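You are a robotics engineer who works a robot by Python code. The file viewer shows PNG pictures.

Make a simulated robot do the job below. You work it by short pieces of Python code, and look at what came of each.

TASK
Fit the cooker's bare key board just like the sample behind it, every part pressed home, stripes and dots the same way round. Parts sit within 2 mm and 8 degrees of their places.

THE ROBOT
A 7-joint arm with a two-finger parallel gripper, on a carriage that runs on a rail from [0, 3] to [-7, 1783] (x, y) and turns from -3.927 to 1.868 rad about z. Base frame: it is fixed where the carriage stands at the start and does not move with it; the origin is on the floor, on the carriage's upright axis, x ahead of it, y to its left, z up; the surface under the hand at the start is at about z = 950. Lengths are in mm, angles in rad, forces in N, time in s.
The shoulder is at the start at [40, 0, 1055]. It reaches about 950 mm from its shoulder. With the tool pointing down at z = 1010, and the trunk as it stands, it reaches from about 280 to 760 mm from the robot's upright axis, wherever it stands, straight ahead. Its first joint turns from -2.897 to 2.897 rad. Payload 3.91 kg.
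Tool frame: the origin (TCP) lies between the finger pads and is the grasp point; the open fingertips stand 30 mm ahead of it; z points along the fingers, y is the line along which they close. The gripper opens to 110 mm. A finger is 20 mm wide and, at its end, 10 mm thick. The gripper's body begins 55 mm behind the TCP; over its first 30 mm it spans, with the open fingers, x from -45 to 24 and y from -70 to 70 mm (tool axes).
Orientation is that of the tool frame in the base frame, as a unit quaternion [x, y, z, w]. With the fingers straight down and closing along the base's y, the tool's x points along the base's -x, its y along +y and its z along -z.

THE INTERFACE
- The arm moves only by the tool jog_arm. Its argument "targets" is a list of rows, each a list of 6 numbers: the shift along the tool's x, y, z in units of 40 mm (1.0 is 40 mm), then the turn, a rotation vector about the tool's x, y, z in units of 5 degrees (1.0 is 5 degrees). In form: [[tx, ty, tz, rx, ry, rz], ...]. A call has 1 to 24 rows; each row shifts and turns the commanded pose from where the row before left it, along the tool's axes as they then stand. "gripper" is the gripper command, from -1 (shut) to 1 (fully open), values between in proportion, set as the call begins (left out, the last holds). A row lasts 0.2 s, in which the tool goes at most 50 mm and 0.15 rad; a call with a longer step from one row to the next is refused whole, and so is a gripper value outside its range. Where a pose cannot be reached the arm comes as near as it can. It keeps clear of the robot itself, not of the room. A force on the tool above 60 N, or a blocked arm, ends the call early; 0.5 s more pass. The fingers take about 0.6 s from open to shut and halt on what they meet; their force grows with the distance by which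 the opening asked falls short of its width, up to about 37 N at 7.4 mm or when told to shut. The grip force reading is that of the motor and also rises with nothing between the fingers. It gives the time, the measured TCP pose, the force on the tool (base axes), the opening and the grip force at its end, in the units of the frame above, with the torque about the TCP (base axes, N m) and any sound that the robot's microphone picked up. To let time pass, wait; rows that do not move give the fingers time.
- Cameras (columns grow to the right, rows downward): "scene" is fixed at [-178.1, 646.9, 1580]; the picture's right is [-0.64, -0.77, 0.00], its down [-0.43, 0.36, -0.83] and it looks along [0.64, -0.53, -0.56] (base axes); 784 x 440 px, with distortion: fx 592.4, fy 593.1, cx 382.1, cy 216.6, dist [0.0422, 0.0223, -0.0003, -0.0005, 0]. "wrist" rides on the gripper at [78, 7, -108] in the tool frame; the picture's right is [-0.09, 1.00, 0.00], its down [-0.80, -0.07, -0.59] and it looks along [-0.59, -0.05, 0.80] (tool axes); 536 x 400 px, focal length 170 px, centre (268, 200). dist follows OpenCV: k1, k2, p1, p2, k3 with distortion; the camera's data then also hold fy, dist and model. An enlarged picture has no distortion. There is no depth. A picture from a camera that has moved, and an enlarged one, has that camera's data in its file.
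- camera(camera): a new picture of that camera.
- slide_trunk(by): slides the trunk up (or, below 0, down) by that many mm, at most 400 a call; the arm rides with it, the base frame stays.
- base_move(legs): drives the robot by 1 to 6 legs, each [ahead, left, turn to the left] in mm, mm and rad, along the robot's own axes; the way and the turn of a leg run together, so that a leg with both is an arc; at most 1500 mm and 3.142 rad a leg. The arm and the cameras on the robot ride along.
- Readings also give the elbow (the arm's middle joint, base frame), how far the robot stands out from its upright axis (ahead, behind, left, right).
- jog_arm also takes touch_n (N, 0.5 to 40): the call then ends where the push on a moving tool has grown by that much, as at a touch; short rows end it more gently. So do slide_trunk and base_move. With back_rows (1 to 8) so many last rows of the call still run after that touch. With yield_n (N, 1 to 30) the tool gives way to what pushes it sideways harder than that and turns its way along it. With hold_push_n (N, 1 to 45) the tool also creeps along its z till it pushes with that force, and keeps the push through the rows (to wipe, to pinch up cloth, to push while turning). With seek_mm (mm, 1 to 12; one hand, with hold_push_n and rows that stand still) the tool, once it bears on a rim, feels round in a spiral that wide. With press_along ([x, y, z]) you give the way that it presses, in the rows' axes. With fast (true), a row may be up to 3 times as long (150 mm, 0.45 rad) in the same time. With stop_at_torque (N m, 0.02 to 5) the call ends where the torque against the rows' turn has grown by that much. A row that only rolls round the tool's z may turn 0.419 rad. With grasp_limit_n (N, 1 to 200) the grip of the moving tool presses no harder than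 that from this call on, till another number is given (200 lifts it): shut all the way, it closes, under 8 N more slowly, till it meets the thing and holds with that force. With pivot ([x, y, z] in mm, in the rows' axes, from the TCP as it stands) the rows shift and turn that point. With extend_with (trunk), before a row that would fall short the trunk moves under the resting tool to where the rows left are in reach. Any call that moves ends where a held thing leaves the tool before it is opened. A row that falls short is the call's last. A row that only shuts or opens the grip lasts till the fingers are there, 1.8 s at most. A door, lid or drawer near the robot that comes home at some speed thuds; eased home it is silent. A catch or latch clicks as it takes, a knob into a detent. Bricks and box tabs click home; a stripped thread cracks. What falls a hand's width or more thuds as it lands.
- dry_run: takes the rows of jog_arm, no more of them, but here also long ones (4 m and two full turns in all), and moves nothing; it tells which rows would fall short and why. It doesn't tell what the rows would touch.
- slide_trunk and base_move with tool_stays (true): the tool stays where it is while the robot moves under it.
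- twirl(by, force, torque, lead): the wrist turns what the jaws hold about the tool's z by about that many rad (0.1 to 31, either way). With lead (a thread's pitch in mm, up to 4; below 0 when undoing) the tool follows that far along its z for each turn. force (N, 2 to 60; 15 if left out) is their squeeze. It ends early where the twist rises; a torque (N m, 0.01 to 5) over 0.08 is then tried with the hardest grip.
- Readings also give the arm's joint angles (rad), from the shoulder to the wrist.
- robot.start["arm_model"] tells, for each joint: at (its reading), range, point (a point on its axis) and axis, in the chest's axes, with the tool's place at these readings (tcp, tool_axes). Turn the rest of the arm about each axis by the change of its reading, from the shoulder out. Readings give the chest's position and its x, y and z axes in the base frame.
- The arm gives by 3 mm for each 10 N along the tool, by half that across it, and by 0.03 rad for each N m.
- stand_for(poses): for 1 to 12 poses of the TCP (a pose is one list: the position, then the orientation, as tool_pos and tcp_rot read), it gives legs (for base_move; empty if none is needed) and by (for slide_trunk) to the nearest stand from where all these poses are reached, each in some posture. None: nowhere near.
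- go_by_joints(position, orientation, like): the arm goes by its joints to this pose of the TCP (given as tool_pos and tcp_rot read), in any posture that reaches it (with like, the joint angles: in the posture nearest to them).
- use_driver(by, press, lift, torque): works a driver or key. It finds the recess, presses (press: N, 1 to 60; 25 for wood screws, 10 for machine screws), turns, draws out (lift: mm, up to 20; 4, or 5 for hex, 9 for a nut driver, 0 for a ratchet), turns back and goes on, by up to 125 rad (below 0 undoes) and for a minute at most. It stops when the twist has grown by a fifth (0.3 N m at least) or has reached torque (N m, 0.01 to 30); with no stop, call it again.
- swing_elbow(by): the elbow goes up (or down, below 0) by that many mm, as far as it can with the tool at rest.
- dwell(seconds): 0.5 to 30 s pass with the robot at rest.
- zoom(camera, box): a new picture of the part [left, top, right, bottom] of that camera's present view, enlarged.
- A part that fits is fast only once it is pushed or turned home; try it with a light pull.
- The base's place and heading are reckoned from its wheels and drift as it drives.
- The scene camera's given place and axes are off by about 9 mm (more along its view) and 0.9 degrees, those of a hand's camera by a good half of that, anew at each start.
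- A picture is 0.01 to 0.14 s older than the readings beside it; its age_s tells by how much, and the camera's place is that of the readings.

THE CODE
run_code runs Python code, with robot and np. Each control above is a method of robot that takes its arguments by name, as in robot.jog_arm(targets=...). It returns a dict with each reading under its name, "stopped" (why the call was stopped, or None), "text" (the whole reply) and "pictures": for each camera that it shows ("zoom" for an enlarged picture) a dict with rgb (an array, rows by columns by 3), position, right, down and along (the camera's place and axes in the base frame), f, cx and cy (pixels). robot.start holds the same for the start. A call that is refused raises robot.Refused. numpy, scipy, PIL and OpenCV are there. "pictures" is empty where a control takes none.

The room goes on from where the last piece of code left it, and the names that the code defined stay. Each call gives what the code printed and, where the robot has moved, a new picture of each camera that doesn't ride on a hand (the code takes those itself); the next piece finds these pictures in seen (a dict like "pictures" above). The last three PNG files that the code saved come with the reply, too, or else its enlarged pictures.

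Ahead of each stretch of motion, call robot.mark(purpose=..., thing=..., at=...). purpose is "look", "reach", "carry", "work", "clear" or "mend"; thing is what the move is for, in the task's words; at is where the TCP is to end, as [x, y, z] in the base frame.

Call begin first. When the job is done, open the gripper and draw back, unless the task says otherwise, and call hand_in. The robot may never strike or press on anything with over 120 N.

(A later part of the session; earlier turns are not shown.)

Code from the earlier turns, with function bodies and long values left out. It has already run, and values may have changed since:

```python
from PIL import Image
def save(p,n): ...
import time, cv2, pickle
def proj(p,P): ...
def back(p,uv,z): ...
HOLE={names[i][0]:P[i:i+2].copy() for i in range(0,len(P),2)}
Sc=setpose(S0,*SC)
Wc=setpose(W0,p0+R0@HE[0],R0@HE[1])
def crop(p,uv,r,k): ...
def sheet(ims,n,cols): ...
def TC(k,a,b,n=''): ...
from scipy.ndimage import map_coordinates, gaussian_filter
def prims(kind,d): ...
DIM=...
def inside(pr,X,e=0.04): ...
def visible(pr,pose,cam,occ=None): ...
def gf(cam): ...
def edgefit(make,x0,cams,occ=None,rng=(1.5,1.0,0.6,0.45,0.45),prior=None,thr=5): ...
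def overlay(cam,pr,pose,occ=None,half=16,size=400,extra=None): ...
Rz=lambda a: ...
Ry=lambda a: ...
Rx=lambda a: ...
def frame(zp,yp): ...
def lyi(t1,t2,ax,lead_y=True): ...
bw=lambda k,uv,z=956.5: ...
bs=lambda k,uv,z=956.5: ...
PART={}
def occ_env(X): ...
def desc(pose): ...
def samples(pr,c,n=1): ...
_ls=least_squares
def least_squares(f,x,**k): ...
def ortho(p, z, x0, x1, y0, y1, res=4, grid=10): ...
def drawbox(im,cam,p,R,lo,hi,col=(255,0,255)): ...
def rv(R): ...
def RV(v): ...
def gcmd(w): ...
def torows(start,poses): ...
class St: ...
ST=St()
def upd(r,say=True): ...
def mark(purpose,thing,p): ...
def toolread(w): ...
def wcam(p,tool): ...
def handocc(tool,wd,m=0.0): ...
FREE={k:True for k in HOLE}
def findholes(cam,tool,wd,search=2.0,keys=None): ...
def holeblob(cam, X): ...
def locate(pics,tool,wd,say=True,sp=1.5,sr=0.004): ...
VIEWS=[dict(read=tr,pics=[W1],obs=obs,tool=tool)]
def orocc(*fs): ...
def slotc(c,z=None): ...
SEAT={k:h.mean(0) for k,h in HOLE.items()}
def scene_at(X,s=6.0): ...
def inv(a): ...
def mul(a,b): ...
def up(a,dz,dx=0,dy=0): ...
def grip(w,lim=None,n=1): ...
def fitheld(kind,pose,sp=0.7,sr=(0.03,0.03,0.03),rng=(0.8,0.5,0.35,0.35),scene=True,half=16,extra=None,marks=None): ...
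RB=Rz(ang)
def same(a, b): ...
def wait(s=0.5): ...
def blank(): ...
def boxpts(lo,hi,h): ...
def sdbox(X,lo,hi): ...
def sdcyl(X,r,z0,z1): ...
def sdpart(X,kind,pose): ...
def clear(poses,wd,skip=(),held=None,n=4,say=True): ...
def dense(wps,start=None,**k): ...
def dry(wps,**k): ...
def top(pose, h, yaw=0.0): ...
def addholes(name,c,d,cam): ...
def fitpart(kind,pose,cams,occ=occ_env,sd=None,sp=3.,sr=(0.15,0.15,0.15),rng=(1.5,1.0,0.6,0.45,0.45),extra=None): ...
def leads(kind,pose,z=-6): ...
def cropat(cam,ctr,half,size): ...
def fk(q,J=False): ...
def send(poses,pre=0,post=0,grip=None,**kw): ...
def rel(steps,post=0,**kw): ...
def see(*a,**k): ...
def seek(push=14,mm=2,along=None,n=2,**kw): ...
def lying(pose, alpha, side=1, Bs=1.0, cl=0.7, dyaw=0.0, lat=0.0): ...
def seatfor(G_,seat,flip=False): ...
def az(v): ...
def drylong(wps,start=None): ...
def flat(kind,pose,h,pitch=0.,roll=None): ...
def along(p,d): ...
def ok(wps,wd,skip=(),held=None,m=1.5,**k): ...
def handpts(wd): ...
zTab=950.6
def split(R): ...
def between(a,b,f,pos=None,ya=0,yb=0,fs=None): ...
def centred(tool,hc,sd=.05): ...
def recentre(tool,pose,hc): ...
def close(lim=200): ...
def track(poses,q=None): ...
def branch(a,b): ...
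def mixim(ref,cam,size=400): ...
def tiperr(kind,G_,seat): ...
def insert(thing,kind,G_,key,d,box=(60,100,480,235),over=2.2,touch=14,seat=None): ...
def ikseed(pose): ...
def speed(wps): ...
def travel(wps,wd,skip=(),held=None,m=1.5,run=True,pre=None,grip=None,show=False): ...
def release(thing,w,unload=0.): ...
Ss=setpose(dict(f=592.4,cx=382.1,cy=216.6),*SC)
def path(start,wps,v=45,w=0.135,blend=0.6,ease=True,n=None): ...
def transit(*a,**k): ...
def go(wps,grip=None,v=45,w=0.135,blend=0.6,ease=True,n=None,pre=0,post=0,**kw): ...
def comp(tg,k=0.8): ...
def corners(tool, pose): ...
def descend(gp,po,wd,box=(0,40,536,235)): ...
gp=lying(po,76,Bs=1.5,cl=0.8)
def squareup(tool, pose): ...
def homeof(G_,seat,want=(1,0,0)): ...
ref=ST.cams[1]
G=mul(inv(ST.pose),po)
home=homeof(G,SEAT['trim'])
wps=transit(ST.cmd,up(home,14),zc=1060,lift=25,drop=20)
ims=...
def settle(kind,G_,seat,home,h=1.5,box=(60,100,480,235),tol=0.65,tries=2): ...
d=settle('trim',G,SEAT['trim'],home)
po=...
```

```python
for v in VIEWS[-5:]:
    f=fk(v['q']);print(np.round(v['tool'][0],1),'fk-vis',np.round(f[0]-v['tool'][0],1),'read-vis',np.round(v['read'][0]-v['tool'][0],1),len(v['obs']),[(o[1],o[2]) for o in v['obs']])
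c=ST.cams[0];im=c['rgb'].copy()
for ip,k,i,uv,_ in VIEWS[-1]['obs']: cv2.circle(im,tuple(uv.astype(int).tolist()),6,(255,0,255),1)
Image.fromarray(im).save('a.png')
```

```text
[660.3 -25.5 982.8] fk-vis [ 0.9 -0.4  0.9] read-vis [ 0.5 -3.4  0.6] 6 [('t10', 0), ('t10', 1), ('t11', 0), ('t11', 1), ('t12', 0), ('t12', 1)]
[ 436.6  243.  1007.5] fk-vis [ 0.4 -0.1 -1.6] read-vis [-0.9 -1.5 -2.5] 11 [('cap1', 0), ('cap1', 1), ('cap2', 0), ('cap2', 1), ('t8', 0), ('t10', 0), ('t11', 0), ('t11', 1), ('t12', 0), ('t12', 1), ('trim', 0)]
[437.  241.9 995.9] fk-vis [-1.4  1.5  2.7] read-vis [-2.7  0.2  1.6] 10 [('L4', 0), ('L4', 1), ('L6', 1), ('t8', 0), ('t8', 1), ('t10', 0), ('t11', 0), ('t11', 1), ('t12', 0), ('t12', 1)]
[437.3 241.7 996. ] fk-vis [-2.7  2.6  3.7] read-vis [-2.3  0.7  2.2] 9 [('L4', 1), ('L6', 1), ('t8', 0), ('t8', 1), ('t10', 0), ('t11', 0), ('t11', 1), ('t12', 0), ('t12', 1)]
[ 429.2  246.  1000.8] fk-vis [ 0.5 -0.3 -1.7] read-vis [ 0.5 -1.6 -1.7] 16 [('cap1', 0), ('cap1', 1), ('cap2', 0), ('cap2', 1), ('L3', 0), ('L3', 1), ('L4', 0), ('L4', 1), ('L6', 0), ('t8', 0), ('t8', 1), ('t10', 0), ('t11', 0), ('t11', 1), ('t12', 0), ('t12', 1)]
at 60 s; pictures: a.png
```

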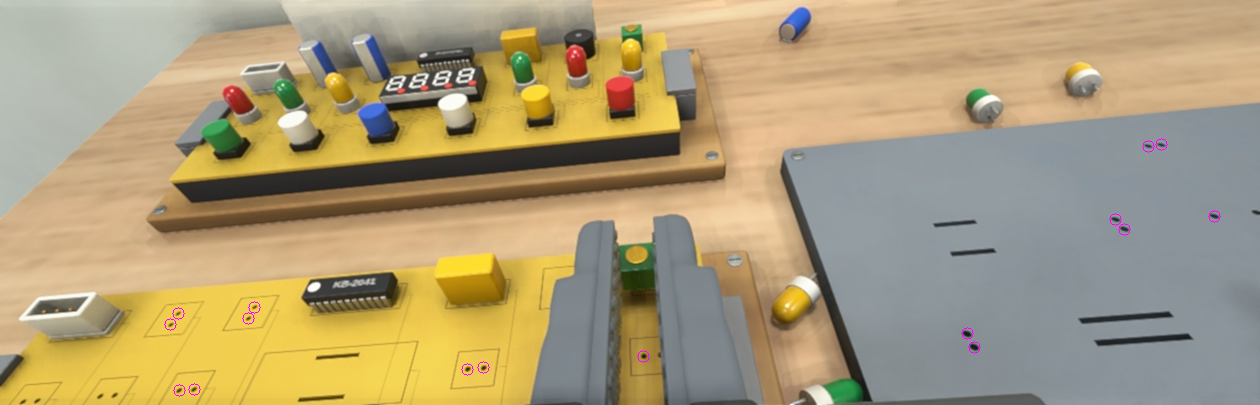

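```python
def locate(pics,tool,wd,say=True,sp=1.0,sr=0.0025):
    f_=fk(ST.r['joint angles']);t0=((tool[0]+[0,1.2,1.0])*0.4+0.6*(f_[0]+[0,0,0.7]),RV(0.4*rv(f_[1]@tool[1].T))@tool[1]);tool=t0
    cs=[wcam(p,tool) for p in pics];fs=[(c,findholes(c,tool,wd)) for c in cs]
    s=np.arange(-3.6,3.61,0.4);D=np.stack(np.meshgrid(s,s,s,indexing='ij'),-1);sc=np.zeros(D.shape[:3])
    for c,F in fs:
        k_=c['f']/510;gs=(gaussian_filter(c['g'],1.3*k_)-gaussian_filter(c['g'],8*k_))/(gaussian_filter(c['g'],8*k_)+10)
        for k,i,uv,_,_ in F:
            u=proj(c,HOLE[k][i]-D);sc+=np.clip(map_coordinates(gs,[u[...,1]-.5,u[...,0]-.5],order=1,mode='nearest'),-.5,0.05)
    sc+=0.01*(D**2).sum(-1);tool=(tool[0]+D[np.unravel_index(sc.argmin(),sc.shape)],tool[1])
    mk=lambda x:(t0[0]+x[:3],RV(x[3:])@t0[1]);x=np.r_[tool[0]-t0[0],0,0,0]
    for it,gate in enumerate((1.4,1.0,0.5,0.3)):
        obs=[]
        for ip,p in enumerate(pics):
            c=wcam(p,tool)
            for k,i,uv,a,b in findholes(c,tool,wd):
                o=holeblob(c,HOLE[k][i])
                if o is not None and np.linalg.norm(back(c,o[0],HOLE[k][i][2])-HOLE[k][i])<gate: obs.append((ip,k,i,o[0],o[1]))
        def f(x):
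            cs=[wcam(p,mk(x)) for p in pics]
            return np.concatenate([(proj(cs[ip],HOLE[k][i])-uv)/0.12 for ip,k,i,uv,_ in obs]+[np.repeat(np.r_[x[:3]/sp,x[3:]/sr]/10,100)])
        s_=_ls(f,x,loss='soft_l1',x_scale=[1,1,1,.005,.005,.005]);x=s_.x;tool=mk(x)
    rs=abs(s_.fun[:-600])*.12 if obs else np.array([9.]);sd=np.sqrt(np.diag(np.linalg.inv(s_.jac.T@s_.jac)))[:3]
    ST.good=len(obs)>=4 and np.median(rs)<0.12 and np.linalg.norm(x[:3])<3;ST.sd=sd
    print('   locate: %d holes, res %.2f/%.2f px, shift'%(len(obs),np.median(rs),rs.max()),np.round(x[:3],1),np.round(x[3:]*1e3,1),'sd',np.round(sd,2),'' if ST.good else 'DOUBTFUL')
    return tool,obs
def settle(kind,G_,seat,home,h=2.0,box=(20,100,520,235),tol=0.65,tries=2):
    go([comp(up(home,6+h))],v=8,w=0.04,post=2);ST.aim=up(home,6+h)
    for i in range(tries+1):
        see(box=box,say=False);d=tiperr(kind,G_,seat);print('  tips off',np.round(d,2))
        if not ST.good or np.linalg.norm(d[:2])>3: return np.array([9,9,9.])
        if np.hypot(*d[:2])<tol or i==tries: break
        rel([(-d[0],-d[1],float(np.clip(1.4-d[2],-1,0.5)))],post=2)
    return d
see(box=(20,100,520,235),near=mul(ST.pose,G)[0]);po=mul(ST.pose,G);print(tiperr('trim',G,SEAT['trim']))
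po2=fitheld('trim',po,sp=.5,sr=(.005,.02,.005),rng=(.6,.4,.4),extra=centred(ST.pose,5),marks=np.vstack([leads('trim',po),HOLE['trim']]))
sheet(ST.ims+[mixim(ref,ST.cams[1])],'a.png',3)
```

```text
locate: 18 holes, res 0.04/0.25 px, shift [-0.5  0.4  0.9] [ 0.7 -0.   0.3] sd [0.02 0.02 0.02] 
tool [ 429.23  246.04 1000.81] off aim [-5.21  2.87  4.31] [0.0084 0.0142 0.0053]
   actual-cmd [ 0.98  0.59 -0.53] [1.2 2.3 0.8]
[-5.55737117  3.21251006  1.66643213]
trim at [455.73 245.99 982.32] yaw -179.7 tilt [-3.5  0.1] moved [ 0.51 -0.01  0.31] [-0.  -3.6  0.1] 0.002 [42, 0]
at 60 s; pictures: a.png
```

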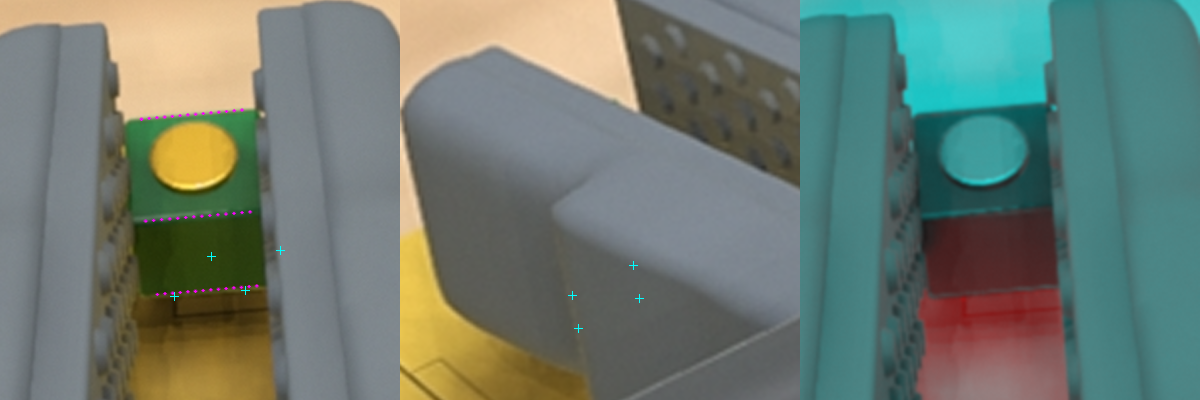

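```python
G=mul(inv(ST.pose),(po[0]+[0.3,0,0.15],Ry(np.radians(-1.8))@po[1]));home=homeof(G,SEAT['trim']);ref=ST.cams[1]
mark('mend','green trimmer',up(home,8)[0])
tg=comp(up(home,8));go([up(ST.cmd,1.0,2.5,-1.5),tg],v=4,w=0.02,post=3);ST.aim=up(home,8)
see(box=(20,100,520,235),near=mul(ST.pose,G)[0]);po=mul(ST.pose,G);d=tiperr('trim',G,SEAT['trim']);print(d)
sheet([overlay(ST.cams[1],prims('trim',DIM['trim']),po,extra=np.vstack([leads('trim',po),HOLE['trim']]),half=14,size=500),mixim(ref,ST.cams[1],500)],'a.png',2)
```

```text
t 61.5 pos [ 435.2  242.8 1002.5] F [-0.5, 0.7, -0.3] T [-0.03, -0.01, -0.05] w 9.9 gf 28.3 stop None {'mean force': [-0.39, 0.02, 0.46], "joints allow a turn about the tool's z of": [4.014, -2.793]}
   locate: 16 holes, res 0.05/0.19 px, shift [ 0.2 -0.1  0.8] [ 1.1  1.3 -0.3] sd [0.02 0.03 0.02] 
tool [ 435.73  243.   1001.97] off aim [0.7  0.17 0.17] [ 0.0029 -0.0017  0.0008]
   actual-cmd [ 1.49  0.64 -0.25] [ 3.3 -0.8  1.1]
[0.74635733 0.26189141 2.26858639]
at 62 s; pictures: scene, a.png
```

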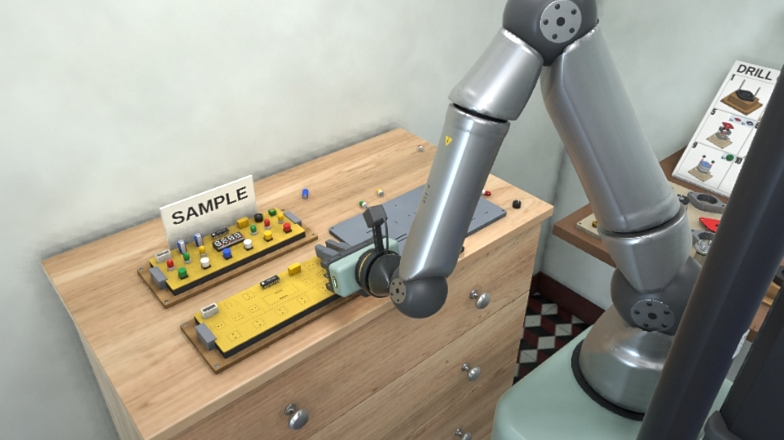

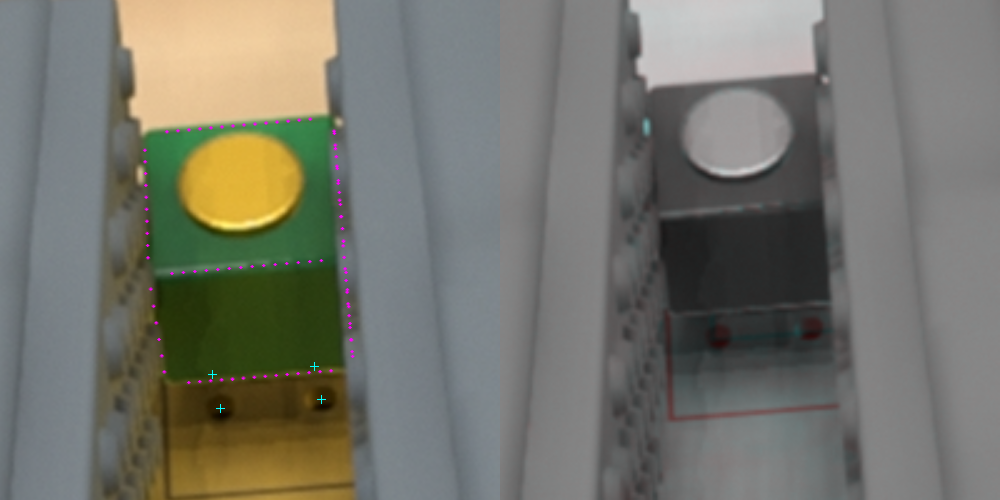

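```python
def insert(thing,kind,G_,key,d,box=(20,100,520,235),over=3.0,touch=14,seat=None,depth=6):
    seat=SEAT[key] if seat is None else seat
    mark('work',thing,ST.pose[0]-[0,0,d[2]+depth]);h=max(d[2]-0.8,0.2);D=d[2]+depth+over-h-1.5
    r=rel([(-.9*d[0],-.9*d[1],-h),(0,0,-1.5)]+[(0,0,-D/4)]*4,post=2,touch_n=touch)
    if key in FREE: FREE[key]=False
    see(box=box,near=seat+[0,0,5],say=False);po=mul(ST.pose,G_);print('  seat off',np.round(po[0]-seat,2),desc(po),r.get('heard'))
    return r,po
r,po=insert('green trimmer','trim',G,'trim',d)
sheet([overlay(ST.cams[-1],prims('trim',DIM['trim']),po,half=16),mixim(ref,ST.cams[-1])],'a.png',2)
```

```text
t 63.3 pos [435.1 243.4 992.2] F [1.7, -0.7, 9.5] T [0.0, -0.31, -0.01] w 9.9 gf 28.0 stop None {'mean force': [1.15, 0.01, 9.3], "joints allow a turn about the tool's z of": [4.014, -2.793], 'heard': 'snap'}
   locate: 16 holes, res 0.04/0.26 px, shift [0.2 0.3 1. ] [0.7 0.5 0.7] sd [0.02 0.03 0.02] 
   actual-cmd [1.4  0.64 2.75] [  5.5 -14.7   2.2]
  seat off [0.24 0.08 0.36] at [461.   242.86 974.7 ] yaw -179.6 tilt [-0.9 -0.3] snap
at 63 s; pictures: scene, a.png
```

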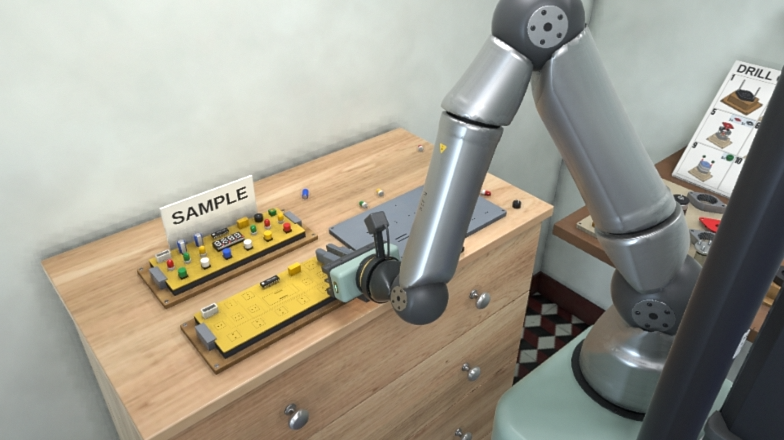

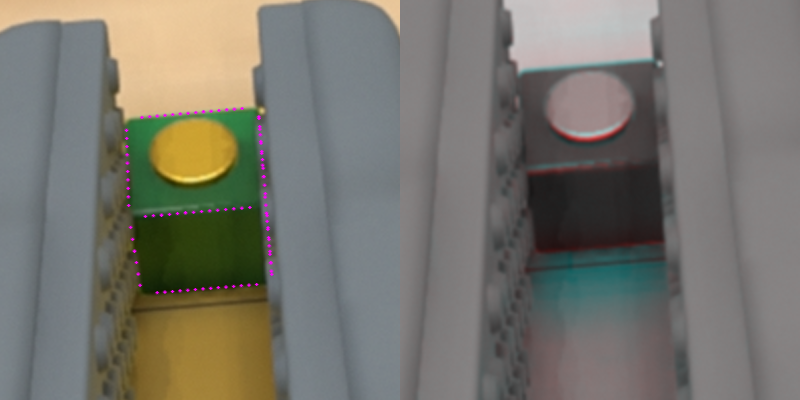

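```python
PART['trim'][1]=(SEAT['trim']+[.2,.1,.05],RB);ST.done.append('trim')
print('drill sign foot',back(Ss,[(680,183),(720,195)],792).round(0))
t,R=PART['buz'][1];y=R[:,1].copy();y[2]=0;po=(np.r_[t[:2],zTab+9.7],frame([0,0,-1],y))
pr,po,d,e=fitpart('buz',po,[Sc,Wc],sd=.3,sp=(2,2,.2),sr=(.002,.002,.1),rng=(.6,.4,.4));print(desc(po),d)
tips=np.array([[387.3,-148.2],[379.9,-145.4]]);print('lead line',az(tips[0]-tips[1]),az(po[1][:,1]))
PART['buz'][1]=po;DIM['buz']=list(d)
def flipgrip(po,beta=12,azi=70,Bt=7.0,cl=0.7):
    c=po[1][:,1].copy();c[2]=0;c/=np.linalg.norm(c);tt=np.cross([0,0,1.],c);tt*=np.sign(tt@[np.cos(np.radians(azi)),np.sin(np.radians(azi)),0])
    b=np.radians(beta);u=np.array([0,0,1.]);z=-np.cos(b)*u+np.sin(b)*tt;x=-(np.sin(b)*u+np.cos(b)*tt)
    A=np.r_[po[0][:2],zTab+cl]+(Bt-20*np.cos(b))*tt
    return (A-10*x-30*z,np.c_[x,np.cross(z,x),z]),tt
g1,tt=flipgrip(po);G1_=mul(inv(g1),po)
Rq=RV(np.cross(tt,[0,0,1.])*np.pi/2);print('leads then point to',-(Rq@po[1])[:,2].round(2))
wheel=(np.r_[po[0][:2]-4.8*tt[:2],zTab+DIM['buz'][0]+0.1],Rq@po[1]);g2=mul(wheel,inv(G1_));g3=lying(wheel,76,Bs=1.3)
for g_ in(g1,g2,g3): print(g_[0].round(1),g_[1][:,2].round(2));clear([g_],24,skip=('buz',))
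c0=ST.cmd;ST.cmd=up(c0,3.2)
wps=transit(ST.cmd,up(g1,20),zc=1050,lift=25,drop=18)
travel(wps,17,run=False,show=True);ST.cmd=c0
Q=track(path(g1,[up(g2,20),g2,up(g3,5),g3]),track(path(up(c0,3.2),wps))[-1]);print(Q[::3].round(2))
print(drylong([w_[:2] for w_ in wps]+[g1,up(g2,20),g2,g3]))
```

```text
drill sign foot [[ 333. -758.  792.]
 [ 241. -780.  792.]]
at [ 383.87 -147.26  960.33] yaw -107.4 tilt [0.1 0. ] [7.85182243 9.83093924]
lead line -20.725558865560338 -17.390386882204
leads then point to [-0.3  -0.95 -0.  ]
[ 381.2 -155.9  982.7] [ 0.06  0.2  -0.98]
clear: finger-table 0.8@0, finger-tray 25.6@0, finger-redB 33.9@0
[ 375.7 -173.2  949.5] [0.29 0.93 0.21]
clear: finger-table -15.5@0, body-table -3.6@0
[ 387.9 -134.4  982.8] [-0.07 -0.23 -0.97]
clear: finger-table 0.8@0, finger-tray 14.0@0, finger-redB 27.0@0
[[-0.38  0.44  0.55  2.48 -2.17  1.3  -0.37]
 [-0.38  0.38  0.56  2.47 -2.12  1.25 -0.42]
 [-0.39  0.35  0.57  2.44 -1.92  1.25 -0.53]
 [-0.4   0.33  0.57  2.38 -1.71  1.28 -0.67]
 [-0.39  0.33  0.56  2.32 -1.52  1.33 -0.79]
 [-0.37  0.33  0.54  2.26 -1.35  1.37 -0.89]
 [-0.33  0.33  0.53  2.2  -1.2   1.41 -0.97]
 [-0.27  0.33  0.51  2.15 -1.06  1.44 -1.05]
 [-0.21  0.32  0.48  2.1  -0.93  1.46 -1.12]
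 [-0.13  0.31  0.45  2.06 -0.81  1.46 -1.19]
 [-0.04  0.29  0.42  2.04 -0.69  1.44 -1.25]
 [ 0.05  0.27  0.39  2.02 -0.57  1.41 -1.33]
 [ 0.15  0.24  0.35  2.01 -0.45  1.36 -1.4 ]
 [ 0.26  0.21  0.31  2.02 -0.32  1.3  -1.49]
 [ 0.36  0.18  0.26  2.04 -0.2   1.22 -1.58]
 [ 0.46  0.16  0.22  2.07 -0.07  1.13 -1.68]
 [ 0.56  0.13  0.17  2.11  0.07  1.03 -1.8 ]
 [ 0.64  0.13  0.13  2.15  0.21  0.93 -1.92]
 [ 0.66  0.15  0.13  2.17  0.24  0.89 -1.96]
 [ 0.66  0.16  0.13  2.18  0.24  0.87 -1.96]]
w 0.19 max joint step [0.1  0.05 0.05 0.06 0.22 0.11 0.14] end q [ 0.66  0.16  0.13  2.18  0.24  0.87 -1.96]
clear: finger-trim 2.5@0, finger-board 4.4@0, finger-clampR 4.6@0, finger-buz 8.3@59
20 rows; every row is in reach
[[ 0.69  0.21  0.13  2.19  0.32  0.84 -2.06]
 [ 0.89  0.35  0.16  2.14  0.64  1.08 -2.44]
 [ 1.03  0.54  0.19  2.07  0.8   1.34 -2.63]
 [ 1.13  0.76  0.25  2.01  0.88  1.59 -2.74]
 [ 1.16  0.98  0.3   1.92  0.88  1.76 -2.81]
 [ 1.1   1.01  0.38  1.77  0.65  1.86 -2.96]
 [ 1.04  1.01  0.47  1.66  0.4   1.91 -3.13]
 [ 0.98  0.96  0.56  1.63  0.16  1.9  -3.33]
 [ 0.95  0.88  0.65  1.66 -0.07  1.82 -3.53]
 [ 0.95  0.76  0.75  1.76 -0.28  1.67 -3.71]
 [ 0.99  0.61  0.86  1.91 -0.44  1.45 -3.86]
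 [ 1.07  0.44  0.97  2.09 -0.58  1.17 -4.  ]
 [ 1.16  0.31  1.04  2.23 -0.66  0.91 -4.09]]
would fall short: row 14 (row 14: joint 6, 7 at its end (1 is at the shoulder); short by 19.0 mm and 1.152 rad; another posture of the arm reaches the last pose; with extend_with the robot looks for a place from which the rows are in reach)
at 63 s; pictures: scene
```

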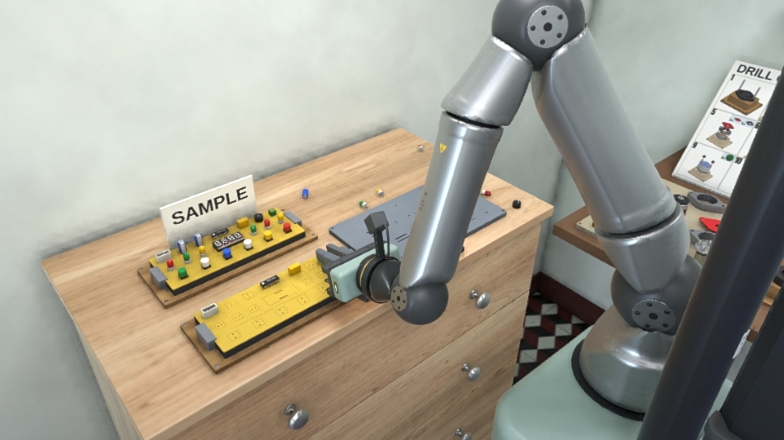

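```python
g1,tt=flipgrip(po,azi=-110);G1_=mul(inv(g1),po)
Rq=RV(np.cross([0,0,1.],tt)*np.pi/2);print('leads then point to',-(Rq@po[1])[:,2].round(2))
wheel=(np.r_[po[0][:2]+4.8*tt[:2],zTab+DIM['buz'][0]+0.1],Rq@po[1]);g2=mul(wheel,inv(G1_));g3=lying(wheel,76,Bs=1.3)
for g_ in(g1,g2,g3): print(g_[0].round(1),g_[1][:,2].round(2));clear([g_],24,skip=('buz',))
c0=ST.cmd;ST.cmd=up(c0,3.2)
wps=transit(ST.cmd,up(g1,20),zc=1050,lift=25,drop=18)
travel(wps,17,run=False);ST.cmd=c0
Q=track(path(g1,[up(g2,20),g2,up(g3,5),g3]),track(path(up(c0,3.2),wps))[-1]);print(Q[::3].round(2))
print(drylong([w_[:2] for w_ in wps[::2]]+[g1,up(g2,20),g2,g3]))
```

```text
leads then point to [-0.3  -0.95 -0.  ]
[ 386.6 -138.7  982.7] [-0.06 -0.2  -0.98]
clear: finger-table 0.8@0, finger-tray 17.7@0, finger-redB 28.5@0
[ 375.7 -173.2  967.6] [ 0.29  0.93 -0.21]
clear: finger-table 1.1@0, body-table 12.7@0
[ 387.9 -134.4  982.8] [-0.07 -0.23 -0.97]
clear: finger-table 0.8@0, finger-tray 14.0@0, finger-redB 27.0@0
w 0.28 max joint step [0.05 0.05 0.05 0.04 0.2  0.08 0.15] end q [ 0.3   0.13  0.04  2.21 -0.29  0.83  1.81]
clear: finger-trim 2.5@0, finger-board 4.4@0, finger-clampR 4.6@0, finger-buz 8.3@62
21 rows; every row is in reach
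[[ 0.33  0.16  0.03  2.23 -0.22  0.76  1.73]
 [ 0.59  0.19  0.05  2.2   0.32  0.83  1.11]
 [ 0.8   0.32  0.07  2.14  0.65  1.08  0.72]
 [ 0.95  0.5   0.09  2.08  0.81  1.37  0.51]
 [ 1.02  0.67  0.13  2.02  0.88  1.54  0.41]
 [ 0.9   0.48  0.07  2.1   0.79  1.28  0.52]
 [ 0.72  0.29  0.04  2.17  0.6   1.    0.77]
 [ 0.49  0.18  0.01  2.21  0.22  0.79  1.24]
 [ 0.24  0.16 -0.02  2.23 -0.3   0.79  1.83]]
every row is in reach
at 63 s; pictures: scene
```

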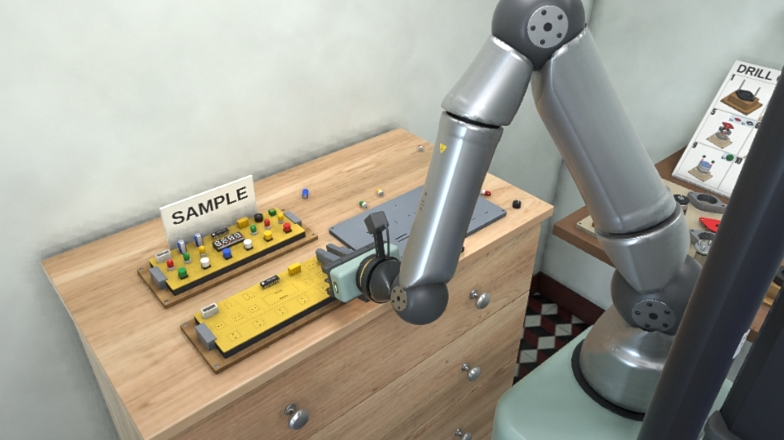

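```python
def leave(thing,wd,unload,target,nxt,at,**k):
    c0=ST.cmd;ST.cmd=up(c0,unload);wps=transit(ST.cmd,target,**k);good=travel(wps,wd,run=False);ST.cmd=c0
    if good:
        release(thing,wd,unload);mark('reach',nxt,at);w=speed(wps);go(wps,v=42,w=w,post=2,**({'fast':True} if w>0.136 else {}));print('q',ST.r['joint angles'])
    return good
def check(key,kind,pose,half=16):
    sc=scene_at(SEAT[key]);pr,p_,d,e=fitpart(kind,pose,[sc],occ_env,sp=(.3,.3,.5),sr=(.01,.01,.05),rng=(.6,.4,.4));print(key,'seated',np.round(p_[0]-SEAT[key],2),desc(p_));return overlay(sc,pr,p_,occ_env,half=half)
if leave('green trimmer',24,3.2,up(g1,20),'black buzzer',g1[0],zc=1050,lift=25,drop=18):
    see(box=(0,20,536,235),near=po[0]+po[1]@[0,0,3])
    po=fitheld('buz',po,sp=(2,2,.1),sr=(.002,.002,.1),rng=(1,.6,.4,.4),marks=leads('buz',po,-6.2));sheet(ST.ims+[check('trim','trim',PART['trim'][1])],'a.png',3);save(ST.cams[0],'b.png')
```

```text
w 0.28 max joint step [0.05 0.05 0.05 0.04 0.2  0.08 0.15] end q [ 0.3   0.13  0.04  2.21 -0.29  0.83  1.81]
clear: finger-board 4.4@0, finger-clampR 4.6@0, finger-trim 6.0@0, finger-buz 10.5@62
21 rows; every row is in reach
t 64.0 pos [433.3 241.1 994.5] F [-1.4, 0.4, 0.6] T [0.02, 0.01, -0.01] w 23.9 gf 0.1 stop None {'mean force': [-0.03, -0.57, -0.27], "joints allow a turn about the tool's z of": [4.014, -2.793]}
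t 68.7 pos [ 387.6 -140.9 1003. ] F [-0.1, 0.3, -0.3] T [0.01, 0.05, 0.01] w 23.9 gf 0.0 stop None {'mean force': [0.23, -0.33, -0.6], "joints allow a turn about the tool's z of": [1.222, -4.887]}
q [0.283, 0.138, 0.012, 2.208, -0.284, 0.822, 1.803]
   locate: 5 holes, res 0.03/0.05 px, shift [ 0.3  1.2 -0.2] [-0.6  0.5 -0.9] sd [0.08 0.09 0.16] 
tool [ 387.42 -139.53 1001.13] off aim [ 0.86 -0.87 -1.59] [ 0.0033 -0.004  -0.0019]
   actual-cmd [ 0.86 -0.87 -1.59] [ 3.3 -4.  -1.9]
buz at [ 383.93 -147.18  960.36] yaw -100.5 tilt [ 0. -0.] moved [0.07 0.09 0.04] [-0.   0.   6.9] 0.003 [102, 49]
trim seated [0.1  0.13 0.22] at [460.86 242.91 974.57] yaw 1.1 tilt [-1.5  0.1]
at 69 s; pictures: scene, a.png, b.png
```

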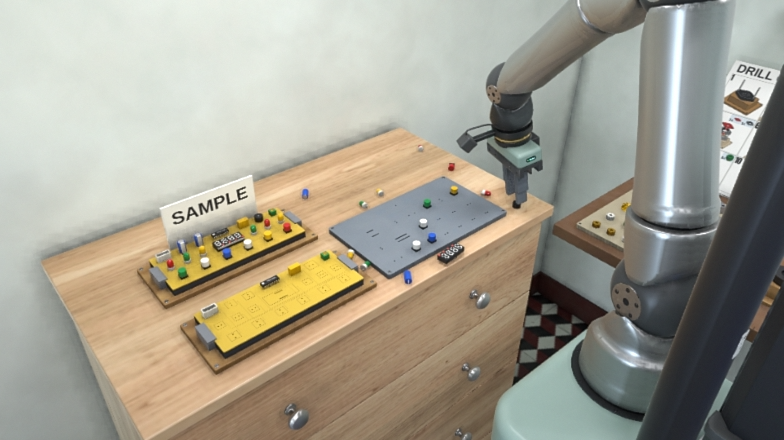

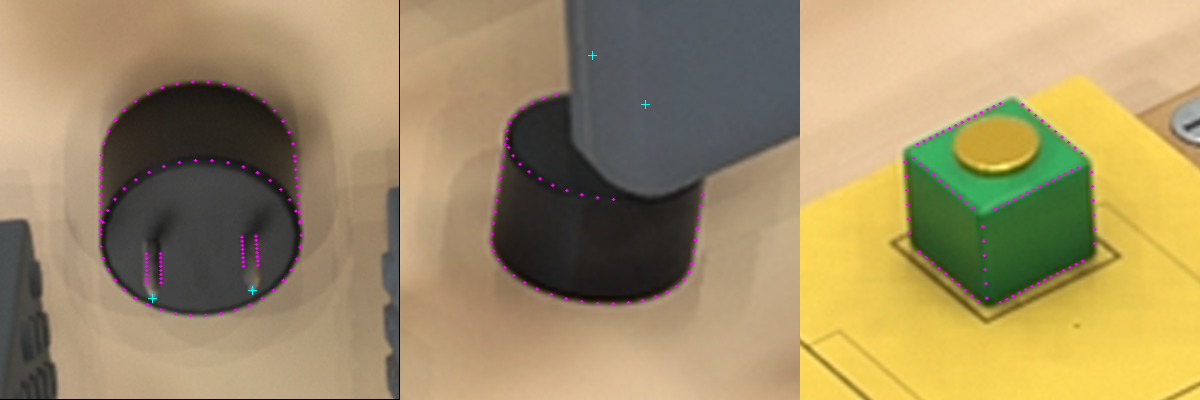

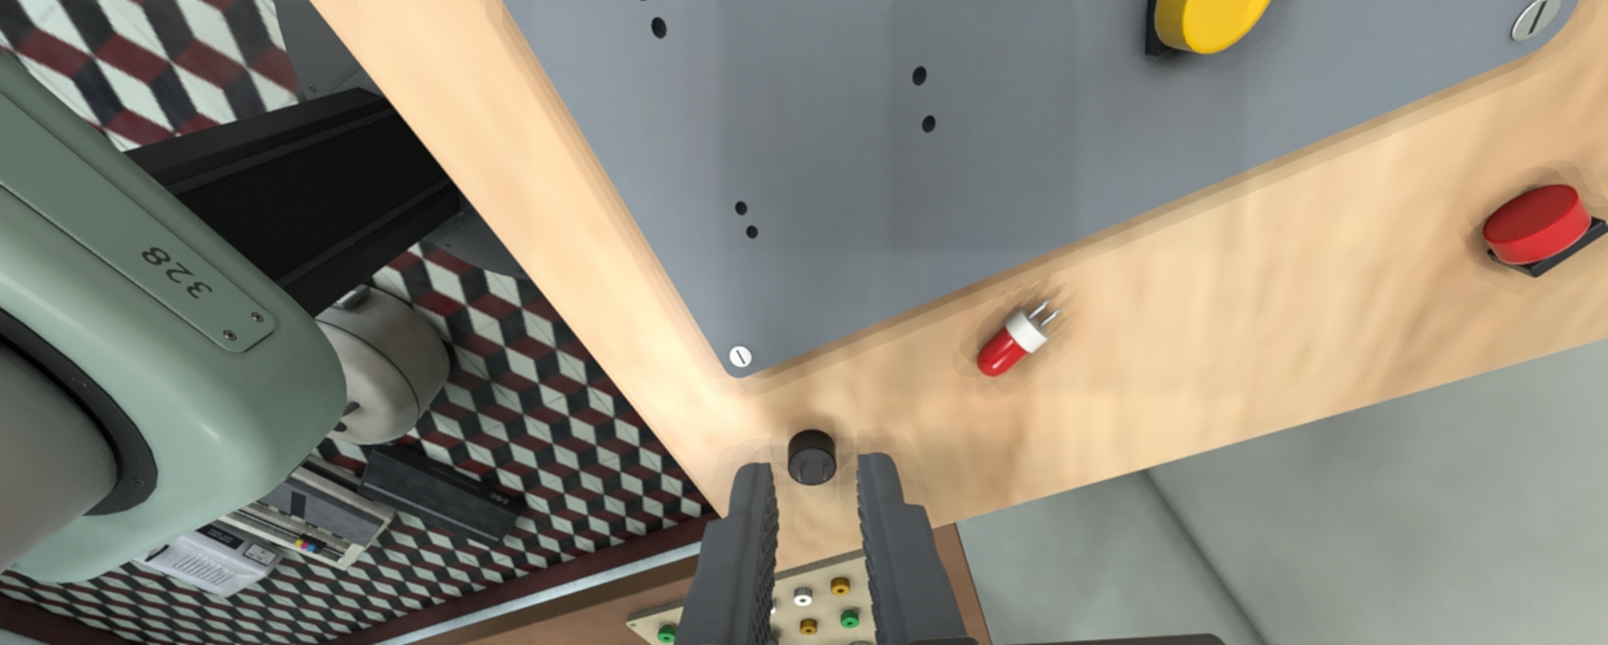

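```python
po=(po[0],PART['buz'][1][1]);PART['buz'][1]=po
g1,tt=flipgrip(po,azi=-110,Bt=6.7,cl=0.7)
tg=comp(g1);go([up(tg,6),tg],v=10,post=2);ST.aim=g1
see(box=(0,20,536,235),near=po[0]+po[1]@[0,0,3],say=False)
C=np.array([[10,0,30],[-10,0,30.]])@ST.pose[1].T+ST.pose[0];print('t',(C-po[0])@tt,'h',C[:,2]-zTab,'lateral',mul(inv(ST.pose),po)[0][1])
if ST.good and abs(mul(inv(ST.pose),po)[0][1])<1.3 and C[0,2]-zTab<1.5:
    close(30);see(box=(0,20,536,235),near=po[0]+po[1]@[0,0,3],say=False)
    po=fitheld('buz',recentre(ST.pose,po,5),sp=(.5,.5,.1),sr=(.01,.01,.005),rng=(.6,.4,.4),extra=centred(ST.pose,5),marks=leads('buz',recentre(ST.pose,po,5),-6.2));ref=ST.cams[1];sheet(ST.ims,'a.png',2)
    G=mul(inv(ST.pose),po);Rq=RV(np.cross([0,0,1.],tt)*np.pi/2);wheel=(np.r_[po[0][:2]+4.8*tt[:2],zTab+DIM['buz'][0]],Rq@po[1]);g2=mul(wheel,inv(G));clear([g2],16,skip=('buz',))
```

```text
t 70.0 pos [ 386.2 -136.9  983. ] F [0.0, 0.0, -0.2] T [0.02, 0.0, -0.01] w 23.9 gf 0.0 stop None {'mean force': [-0.13, 0.33, -0.35], "joints allow a turn about the tool's z of": [1.222, -5.585]}
   locate: 5 holes, res 0.03/0.09 px, shift [0.4 1.6 0.2] [-0.6 -0.2  0. ] sd [0.04 0.05 0.14] 
   actual-cmd [ 1.28 -0.02 -0.38] [ 4.  -4.4 -0.7]
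t [-13.7905272    5.78625514] h [1.60543004 5.69805027] lateral -0.409020606628701
at 70 s; pictures: scene, 471_zoom.png, 472_zoom.png, 473_zoom.png
```

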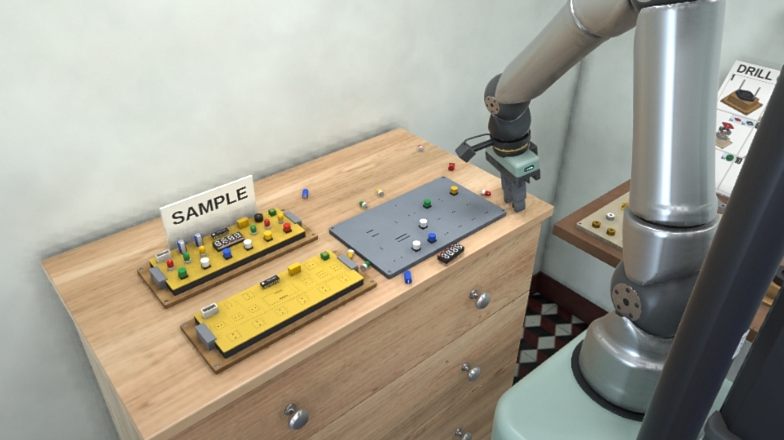

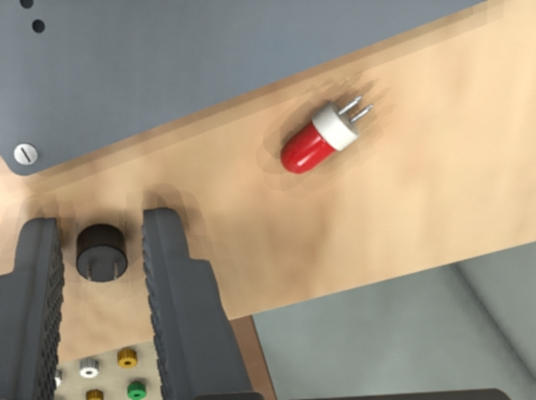

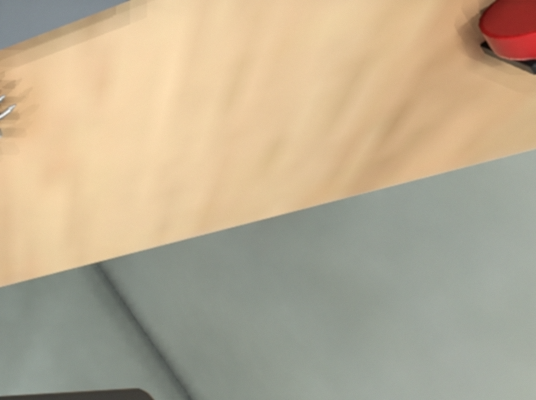

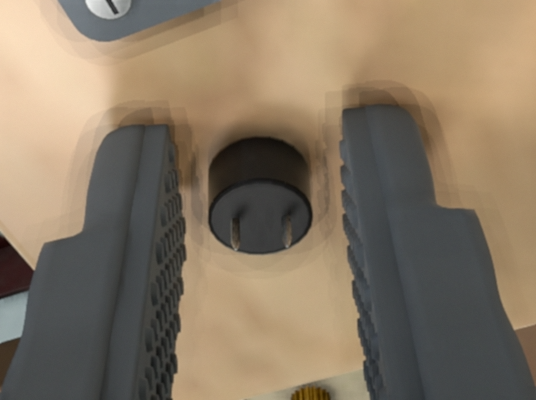

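```python
def close(lim=200,d=(0,0,0)):
    ps=ST.pose;P_=[up(ST.cmd,d[2],d[0],d[1])]
    send(P_,post=1 if np.any(d) else 0,grip=0,grasp_limit_n=lim);ST.pose=up(ps,d[2],d[0],d[1])
    if ST.r['finger_force']<0.6*min(lim,37): c=ST.cmd;ps=ST.pose;send([c],post=1);ST.pose=ps
close(30,(0,0,-0.9));see(box=(0,20,536,235),near=po[0]+po[1]@[0,0,3],say=False)
pc=recentre(ST.pose,po,5)
po=fitheld('buz',pc,sp=(.5,.5,.1),sr=(.01,.01,.005),rng=(.6,.4,.4),extra=centred(ST.pose,5),marks=leads('buz',pc,-6.2));ref=ST.cams[1];ims=ST.ims
G=mul(inv(ST.pose),po);Rq=RV(np.cross([0,0,1.],tt)*np.pi/2);a=(Rq@po[1])[:,2].copy();a[2]=0
wheel=(np.r_[po[0][:2]+4.8*tt[:2],zTab+DIM['buz'][0]],frame(a,po[1][:,1]*[1,1,0]));g2=mul(wheel,inv(G));clear([g2],16,skip=('buz',))
def arc(a,b,c,lift,n=6):
    # swing from a to b about the point c (tool axes), bowed upward
    dv=rv(a[1].T@b[1]);ca=a[0]+a[1]@c;cb=b[0]+b[1]@c;W=[]
    for f in np.arange(1,n+1)/n:
        R=a[1]@RV(dv*f);W.append((ca+(cb-ca)*f+[0,0,lift*np.sin(np.pi*f)]-R@c,R))
    return W
cc=G[0]+G[1]@[0,0,5];a_=up(ST.cmd,10);wps=[(*a_,14.)]+arc(a_,up(g2,10),cc,5)+[(*up(g2,4),10.)]
mark('carry','black buzzer',g2[0])
if travel(wps,16,skip=('buz',),held=('buz',G)):
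    see(box=(0,40,536,235),near=wheel[0],say=False);po=mul(ST.pose,G);print(desc(po),po[0]-wheel[0]);ims+=[mixim(ref,ST.cams[1]),overlay(scene_at(po[0]),prims('buz',DIM['buz']),po,handocc(ST.pose,16))]
sheet(ims,'a.png',4)
```

```text
t 71.0 pos [ 386.5 -137.4  983.1] F [-1.1, 0.1, 0.7] T [-0.01, -0.01, -0.03] w 14.7 gf 26.3 stop None {"joints allow a turn about the tool's z of": [1.222, -5.585]}
   locate: 6 holes, res 0.08/2.80 px, shift [-0.4  1.2 -0.6] [-1.7 -1.1  0.6] sd [0.04 0.05 0.15] 
   actual-cmd [ 0.74  0.5  -0.69] [ 2.4 -5.2 -0.5]
buz at [ 383.78 -147.17  960.34] yaw -107.4 tilt [0.1 1.3] moved [ 0.02 -0.05 -0.02] [ 1.3 -0.  -0. ] 0.001 [75, 0]
clear: finger-table 2.4@0, body-table 15.5@0
w 0.135 max joint step [0.08 0.07 0.02 0.02 0.18 0.09 0.2 ] end q [0.98 0.67 0.07 2.02 0.9  1.58 0.38]
clear: held-table 2.6@0, finger-table 3.2@0, finger-tray 17.5@0, body-table 19.5@44
15 rows; every row is in reach
t 74.5 pos [ 375.9 -171.3  971.6] F [-0.2, -0.4, -0.4] T [0.01, -0.03, 0.0] w 14.7 gf 26.4 stop None {'mean force': [-0.12, -0.11, -0.28], "joints allow a turn about the tool's z of": [2.793, -5.061]}
q [1.018, 0.679, 0.117, 2.028, 0.888, 1.555, 0.391]
   locate: 6 holes, res 0.01/0.04 px, shift [-0.7  0.5  0. ] [-0.1  0.5 -0. ] sd [0.15 0.19 0.22] 
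   actual-cmd [-0.56  1.47 -1.19] [ 3.1 -3.7 -2.6]
at [ 381.87 -150.26  961.35] top-azimuth 72.8 pitch 0.2 roll(y up) 0.2 [-0.46743708  1.48441984  2.90058579]
at 75 s; pictures: scene, a.png
```

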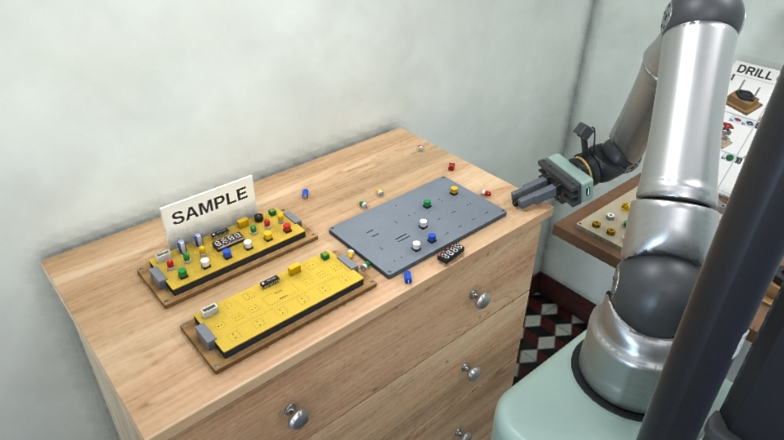

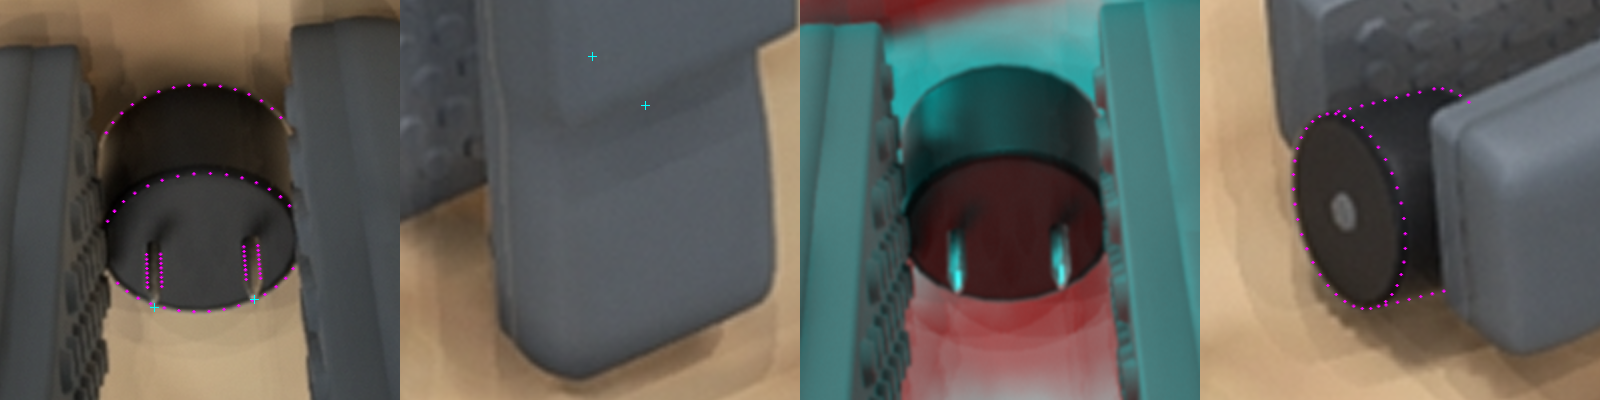

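```python
r=rel([(0,0,-1.8),(0,0,-1.0),(0,0,-0.7)],post=2,touch_n=2.5)
see(box=(0,40,536,235),near=wheel[0],say=False);po=mul(ST.pose,G);print(desc(po),po[0]-wheel[0])
if po[0][2]-wheel[0][2]<0.45:
    release('black buzzer',23);see(box=(0,40,536,235),near=wheel[0],say=False)
    po=fitheld('buz',(np.r_[po[0][:2],zTab+7.8],po[1]),sp=(1,1,.3),sr=(.05,.01,.1),rng=(1,.6,.4,.4));sheet(ST.ims,'a.png',2)
else: blank()
```

```text
t 76.0 pos [ 375.2 -171.   969.1] F [-0.2, -0.2, 0.6] T [0.03, 0.02, -0.02] w 14.7 gf 26.5 stop stopped in row 5: the force on the tool changed by as much as was asked; the commanded pose now lies on the row's line, as far along as the tool got {'mean force': [-0.15, -0.05, 2.64], "joints allow a turn about the tool's z of": [2.793, -5.061], 'stopped in row 5': "the force on the tool changed by as much as was asked; the commanded pose now lies on the row's line, as far along as the tool got"}
   locate: 6 holes, res 0.02/0.04 px, shift [-0.2  0.3  0.1] [0.6 0.9 0.3] sd [0.15 0.19 0.22] 
command re-based
at [ 381.64 -150.18  958.41] top-azimuth 72.7 pitch 0.2 roll(y up) 0.1 [-0.69883309  1.56696649 -0.0462051 ]
t 76.6 pos [ 374.9 -171.   969.3] F [-0.2, 0.1, -0.5] T [0.01, -0.01, -0.04] w 23.5 gf 0.1 stop None {'mean force': [0.02, 0.02, -0.04], "joints allow a turn about the tool's z of": [2.793, -5.061]}
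   locate: 6 holes, res 0.01/0.05 px, shift [-0.2  0.2  0.2] [0.2 0.9 0.3] sd [0.15 0.19 0.22] 
   actual-cmd [-0.02 -0.04  0.04] [-0.3  0.1 -0. ]
buz at [ 381.98 -149.8   958.46] top-azimuth 69.1 pitch 0.6 roll(y up) -0.3 moved [0.34 0.38 0.06] [ 0.5  0.4 -3.6] 0.004 [39, 28]
at 77 s; pictures: scene, a.png
```

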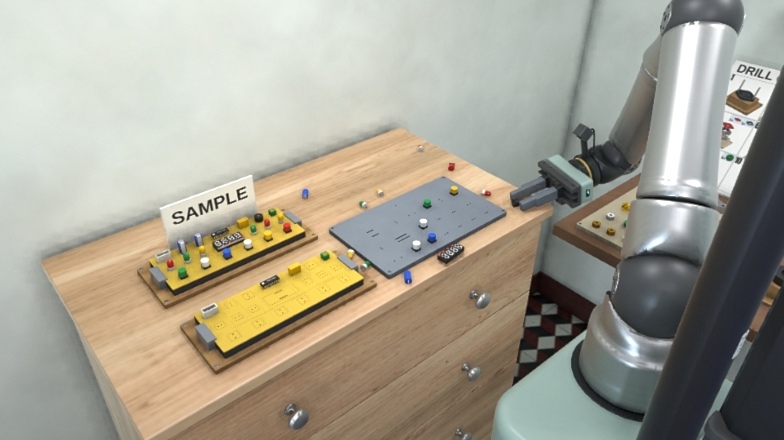

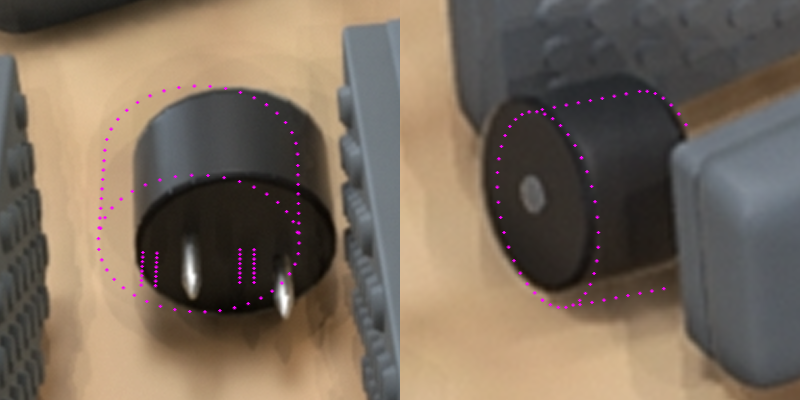

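```python
wait(0.7);see(box=(0,40,536,235),near=wheel[0],say=False)
def rolled(po,dl,r):
    a=po[1][:,2];c=np.cross(a,[0,0,1.]);c/=np.linalg.norm(c);return (po[0]+dl*c,RV(np.cross([0,0,1.],c)*dl/r)@po[1])
w0=mul(ST.pose,G);w0=(np.r_[w0[0][:2],zTab+7.85],w0[1])
po=fitheld('buz',rolled(w0,2.7,7.8),sp=(2,2,.2),sr=(.05,.01,.2),rng=(1.2,.8,.5,.4));pr=prims('buz',DIM['buz'])
sheet([overlay(c,pr,po,extra=leads('buz',po,-6.2),size=500,half=14) for c in ST.fc],'a.png',2)
```

```text
t 77.3 pos [ 374.8 -171.   969.4] F [0.4, -0.9, -0.4] T [-0.01, 0.0, -0.01] w 23.5 gf 0.0 stop None {'mean force': [0.2, 0.08, 0.2]}
   locate: 6 holes, res 0.02/0.04 px, shift [-0.2  0.2  0.1] [0.5 0.7 0. ] sd [0.15 0.19 0.22] 
   actual-cmd [-0.03 -0.03  0.04] [-0.1 -0.2 -0.3]
buz at [ 385.16 -151.32  958.41] top-azimuth 72.8 pitch -0.0 roll(y up) -23.4 moved [ 0.97 -0.3  -0.04] [0.9 3.7 0.1] 0.003 [100, 64]
at 77 s; pictures: scene, a.png
```

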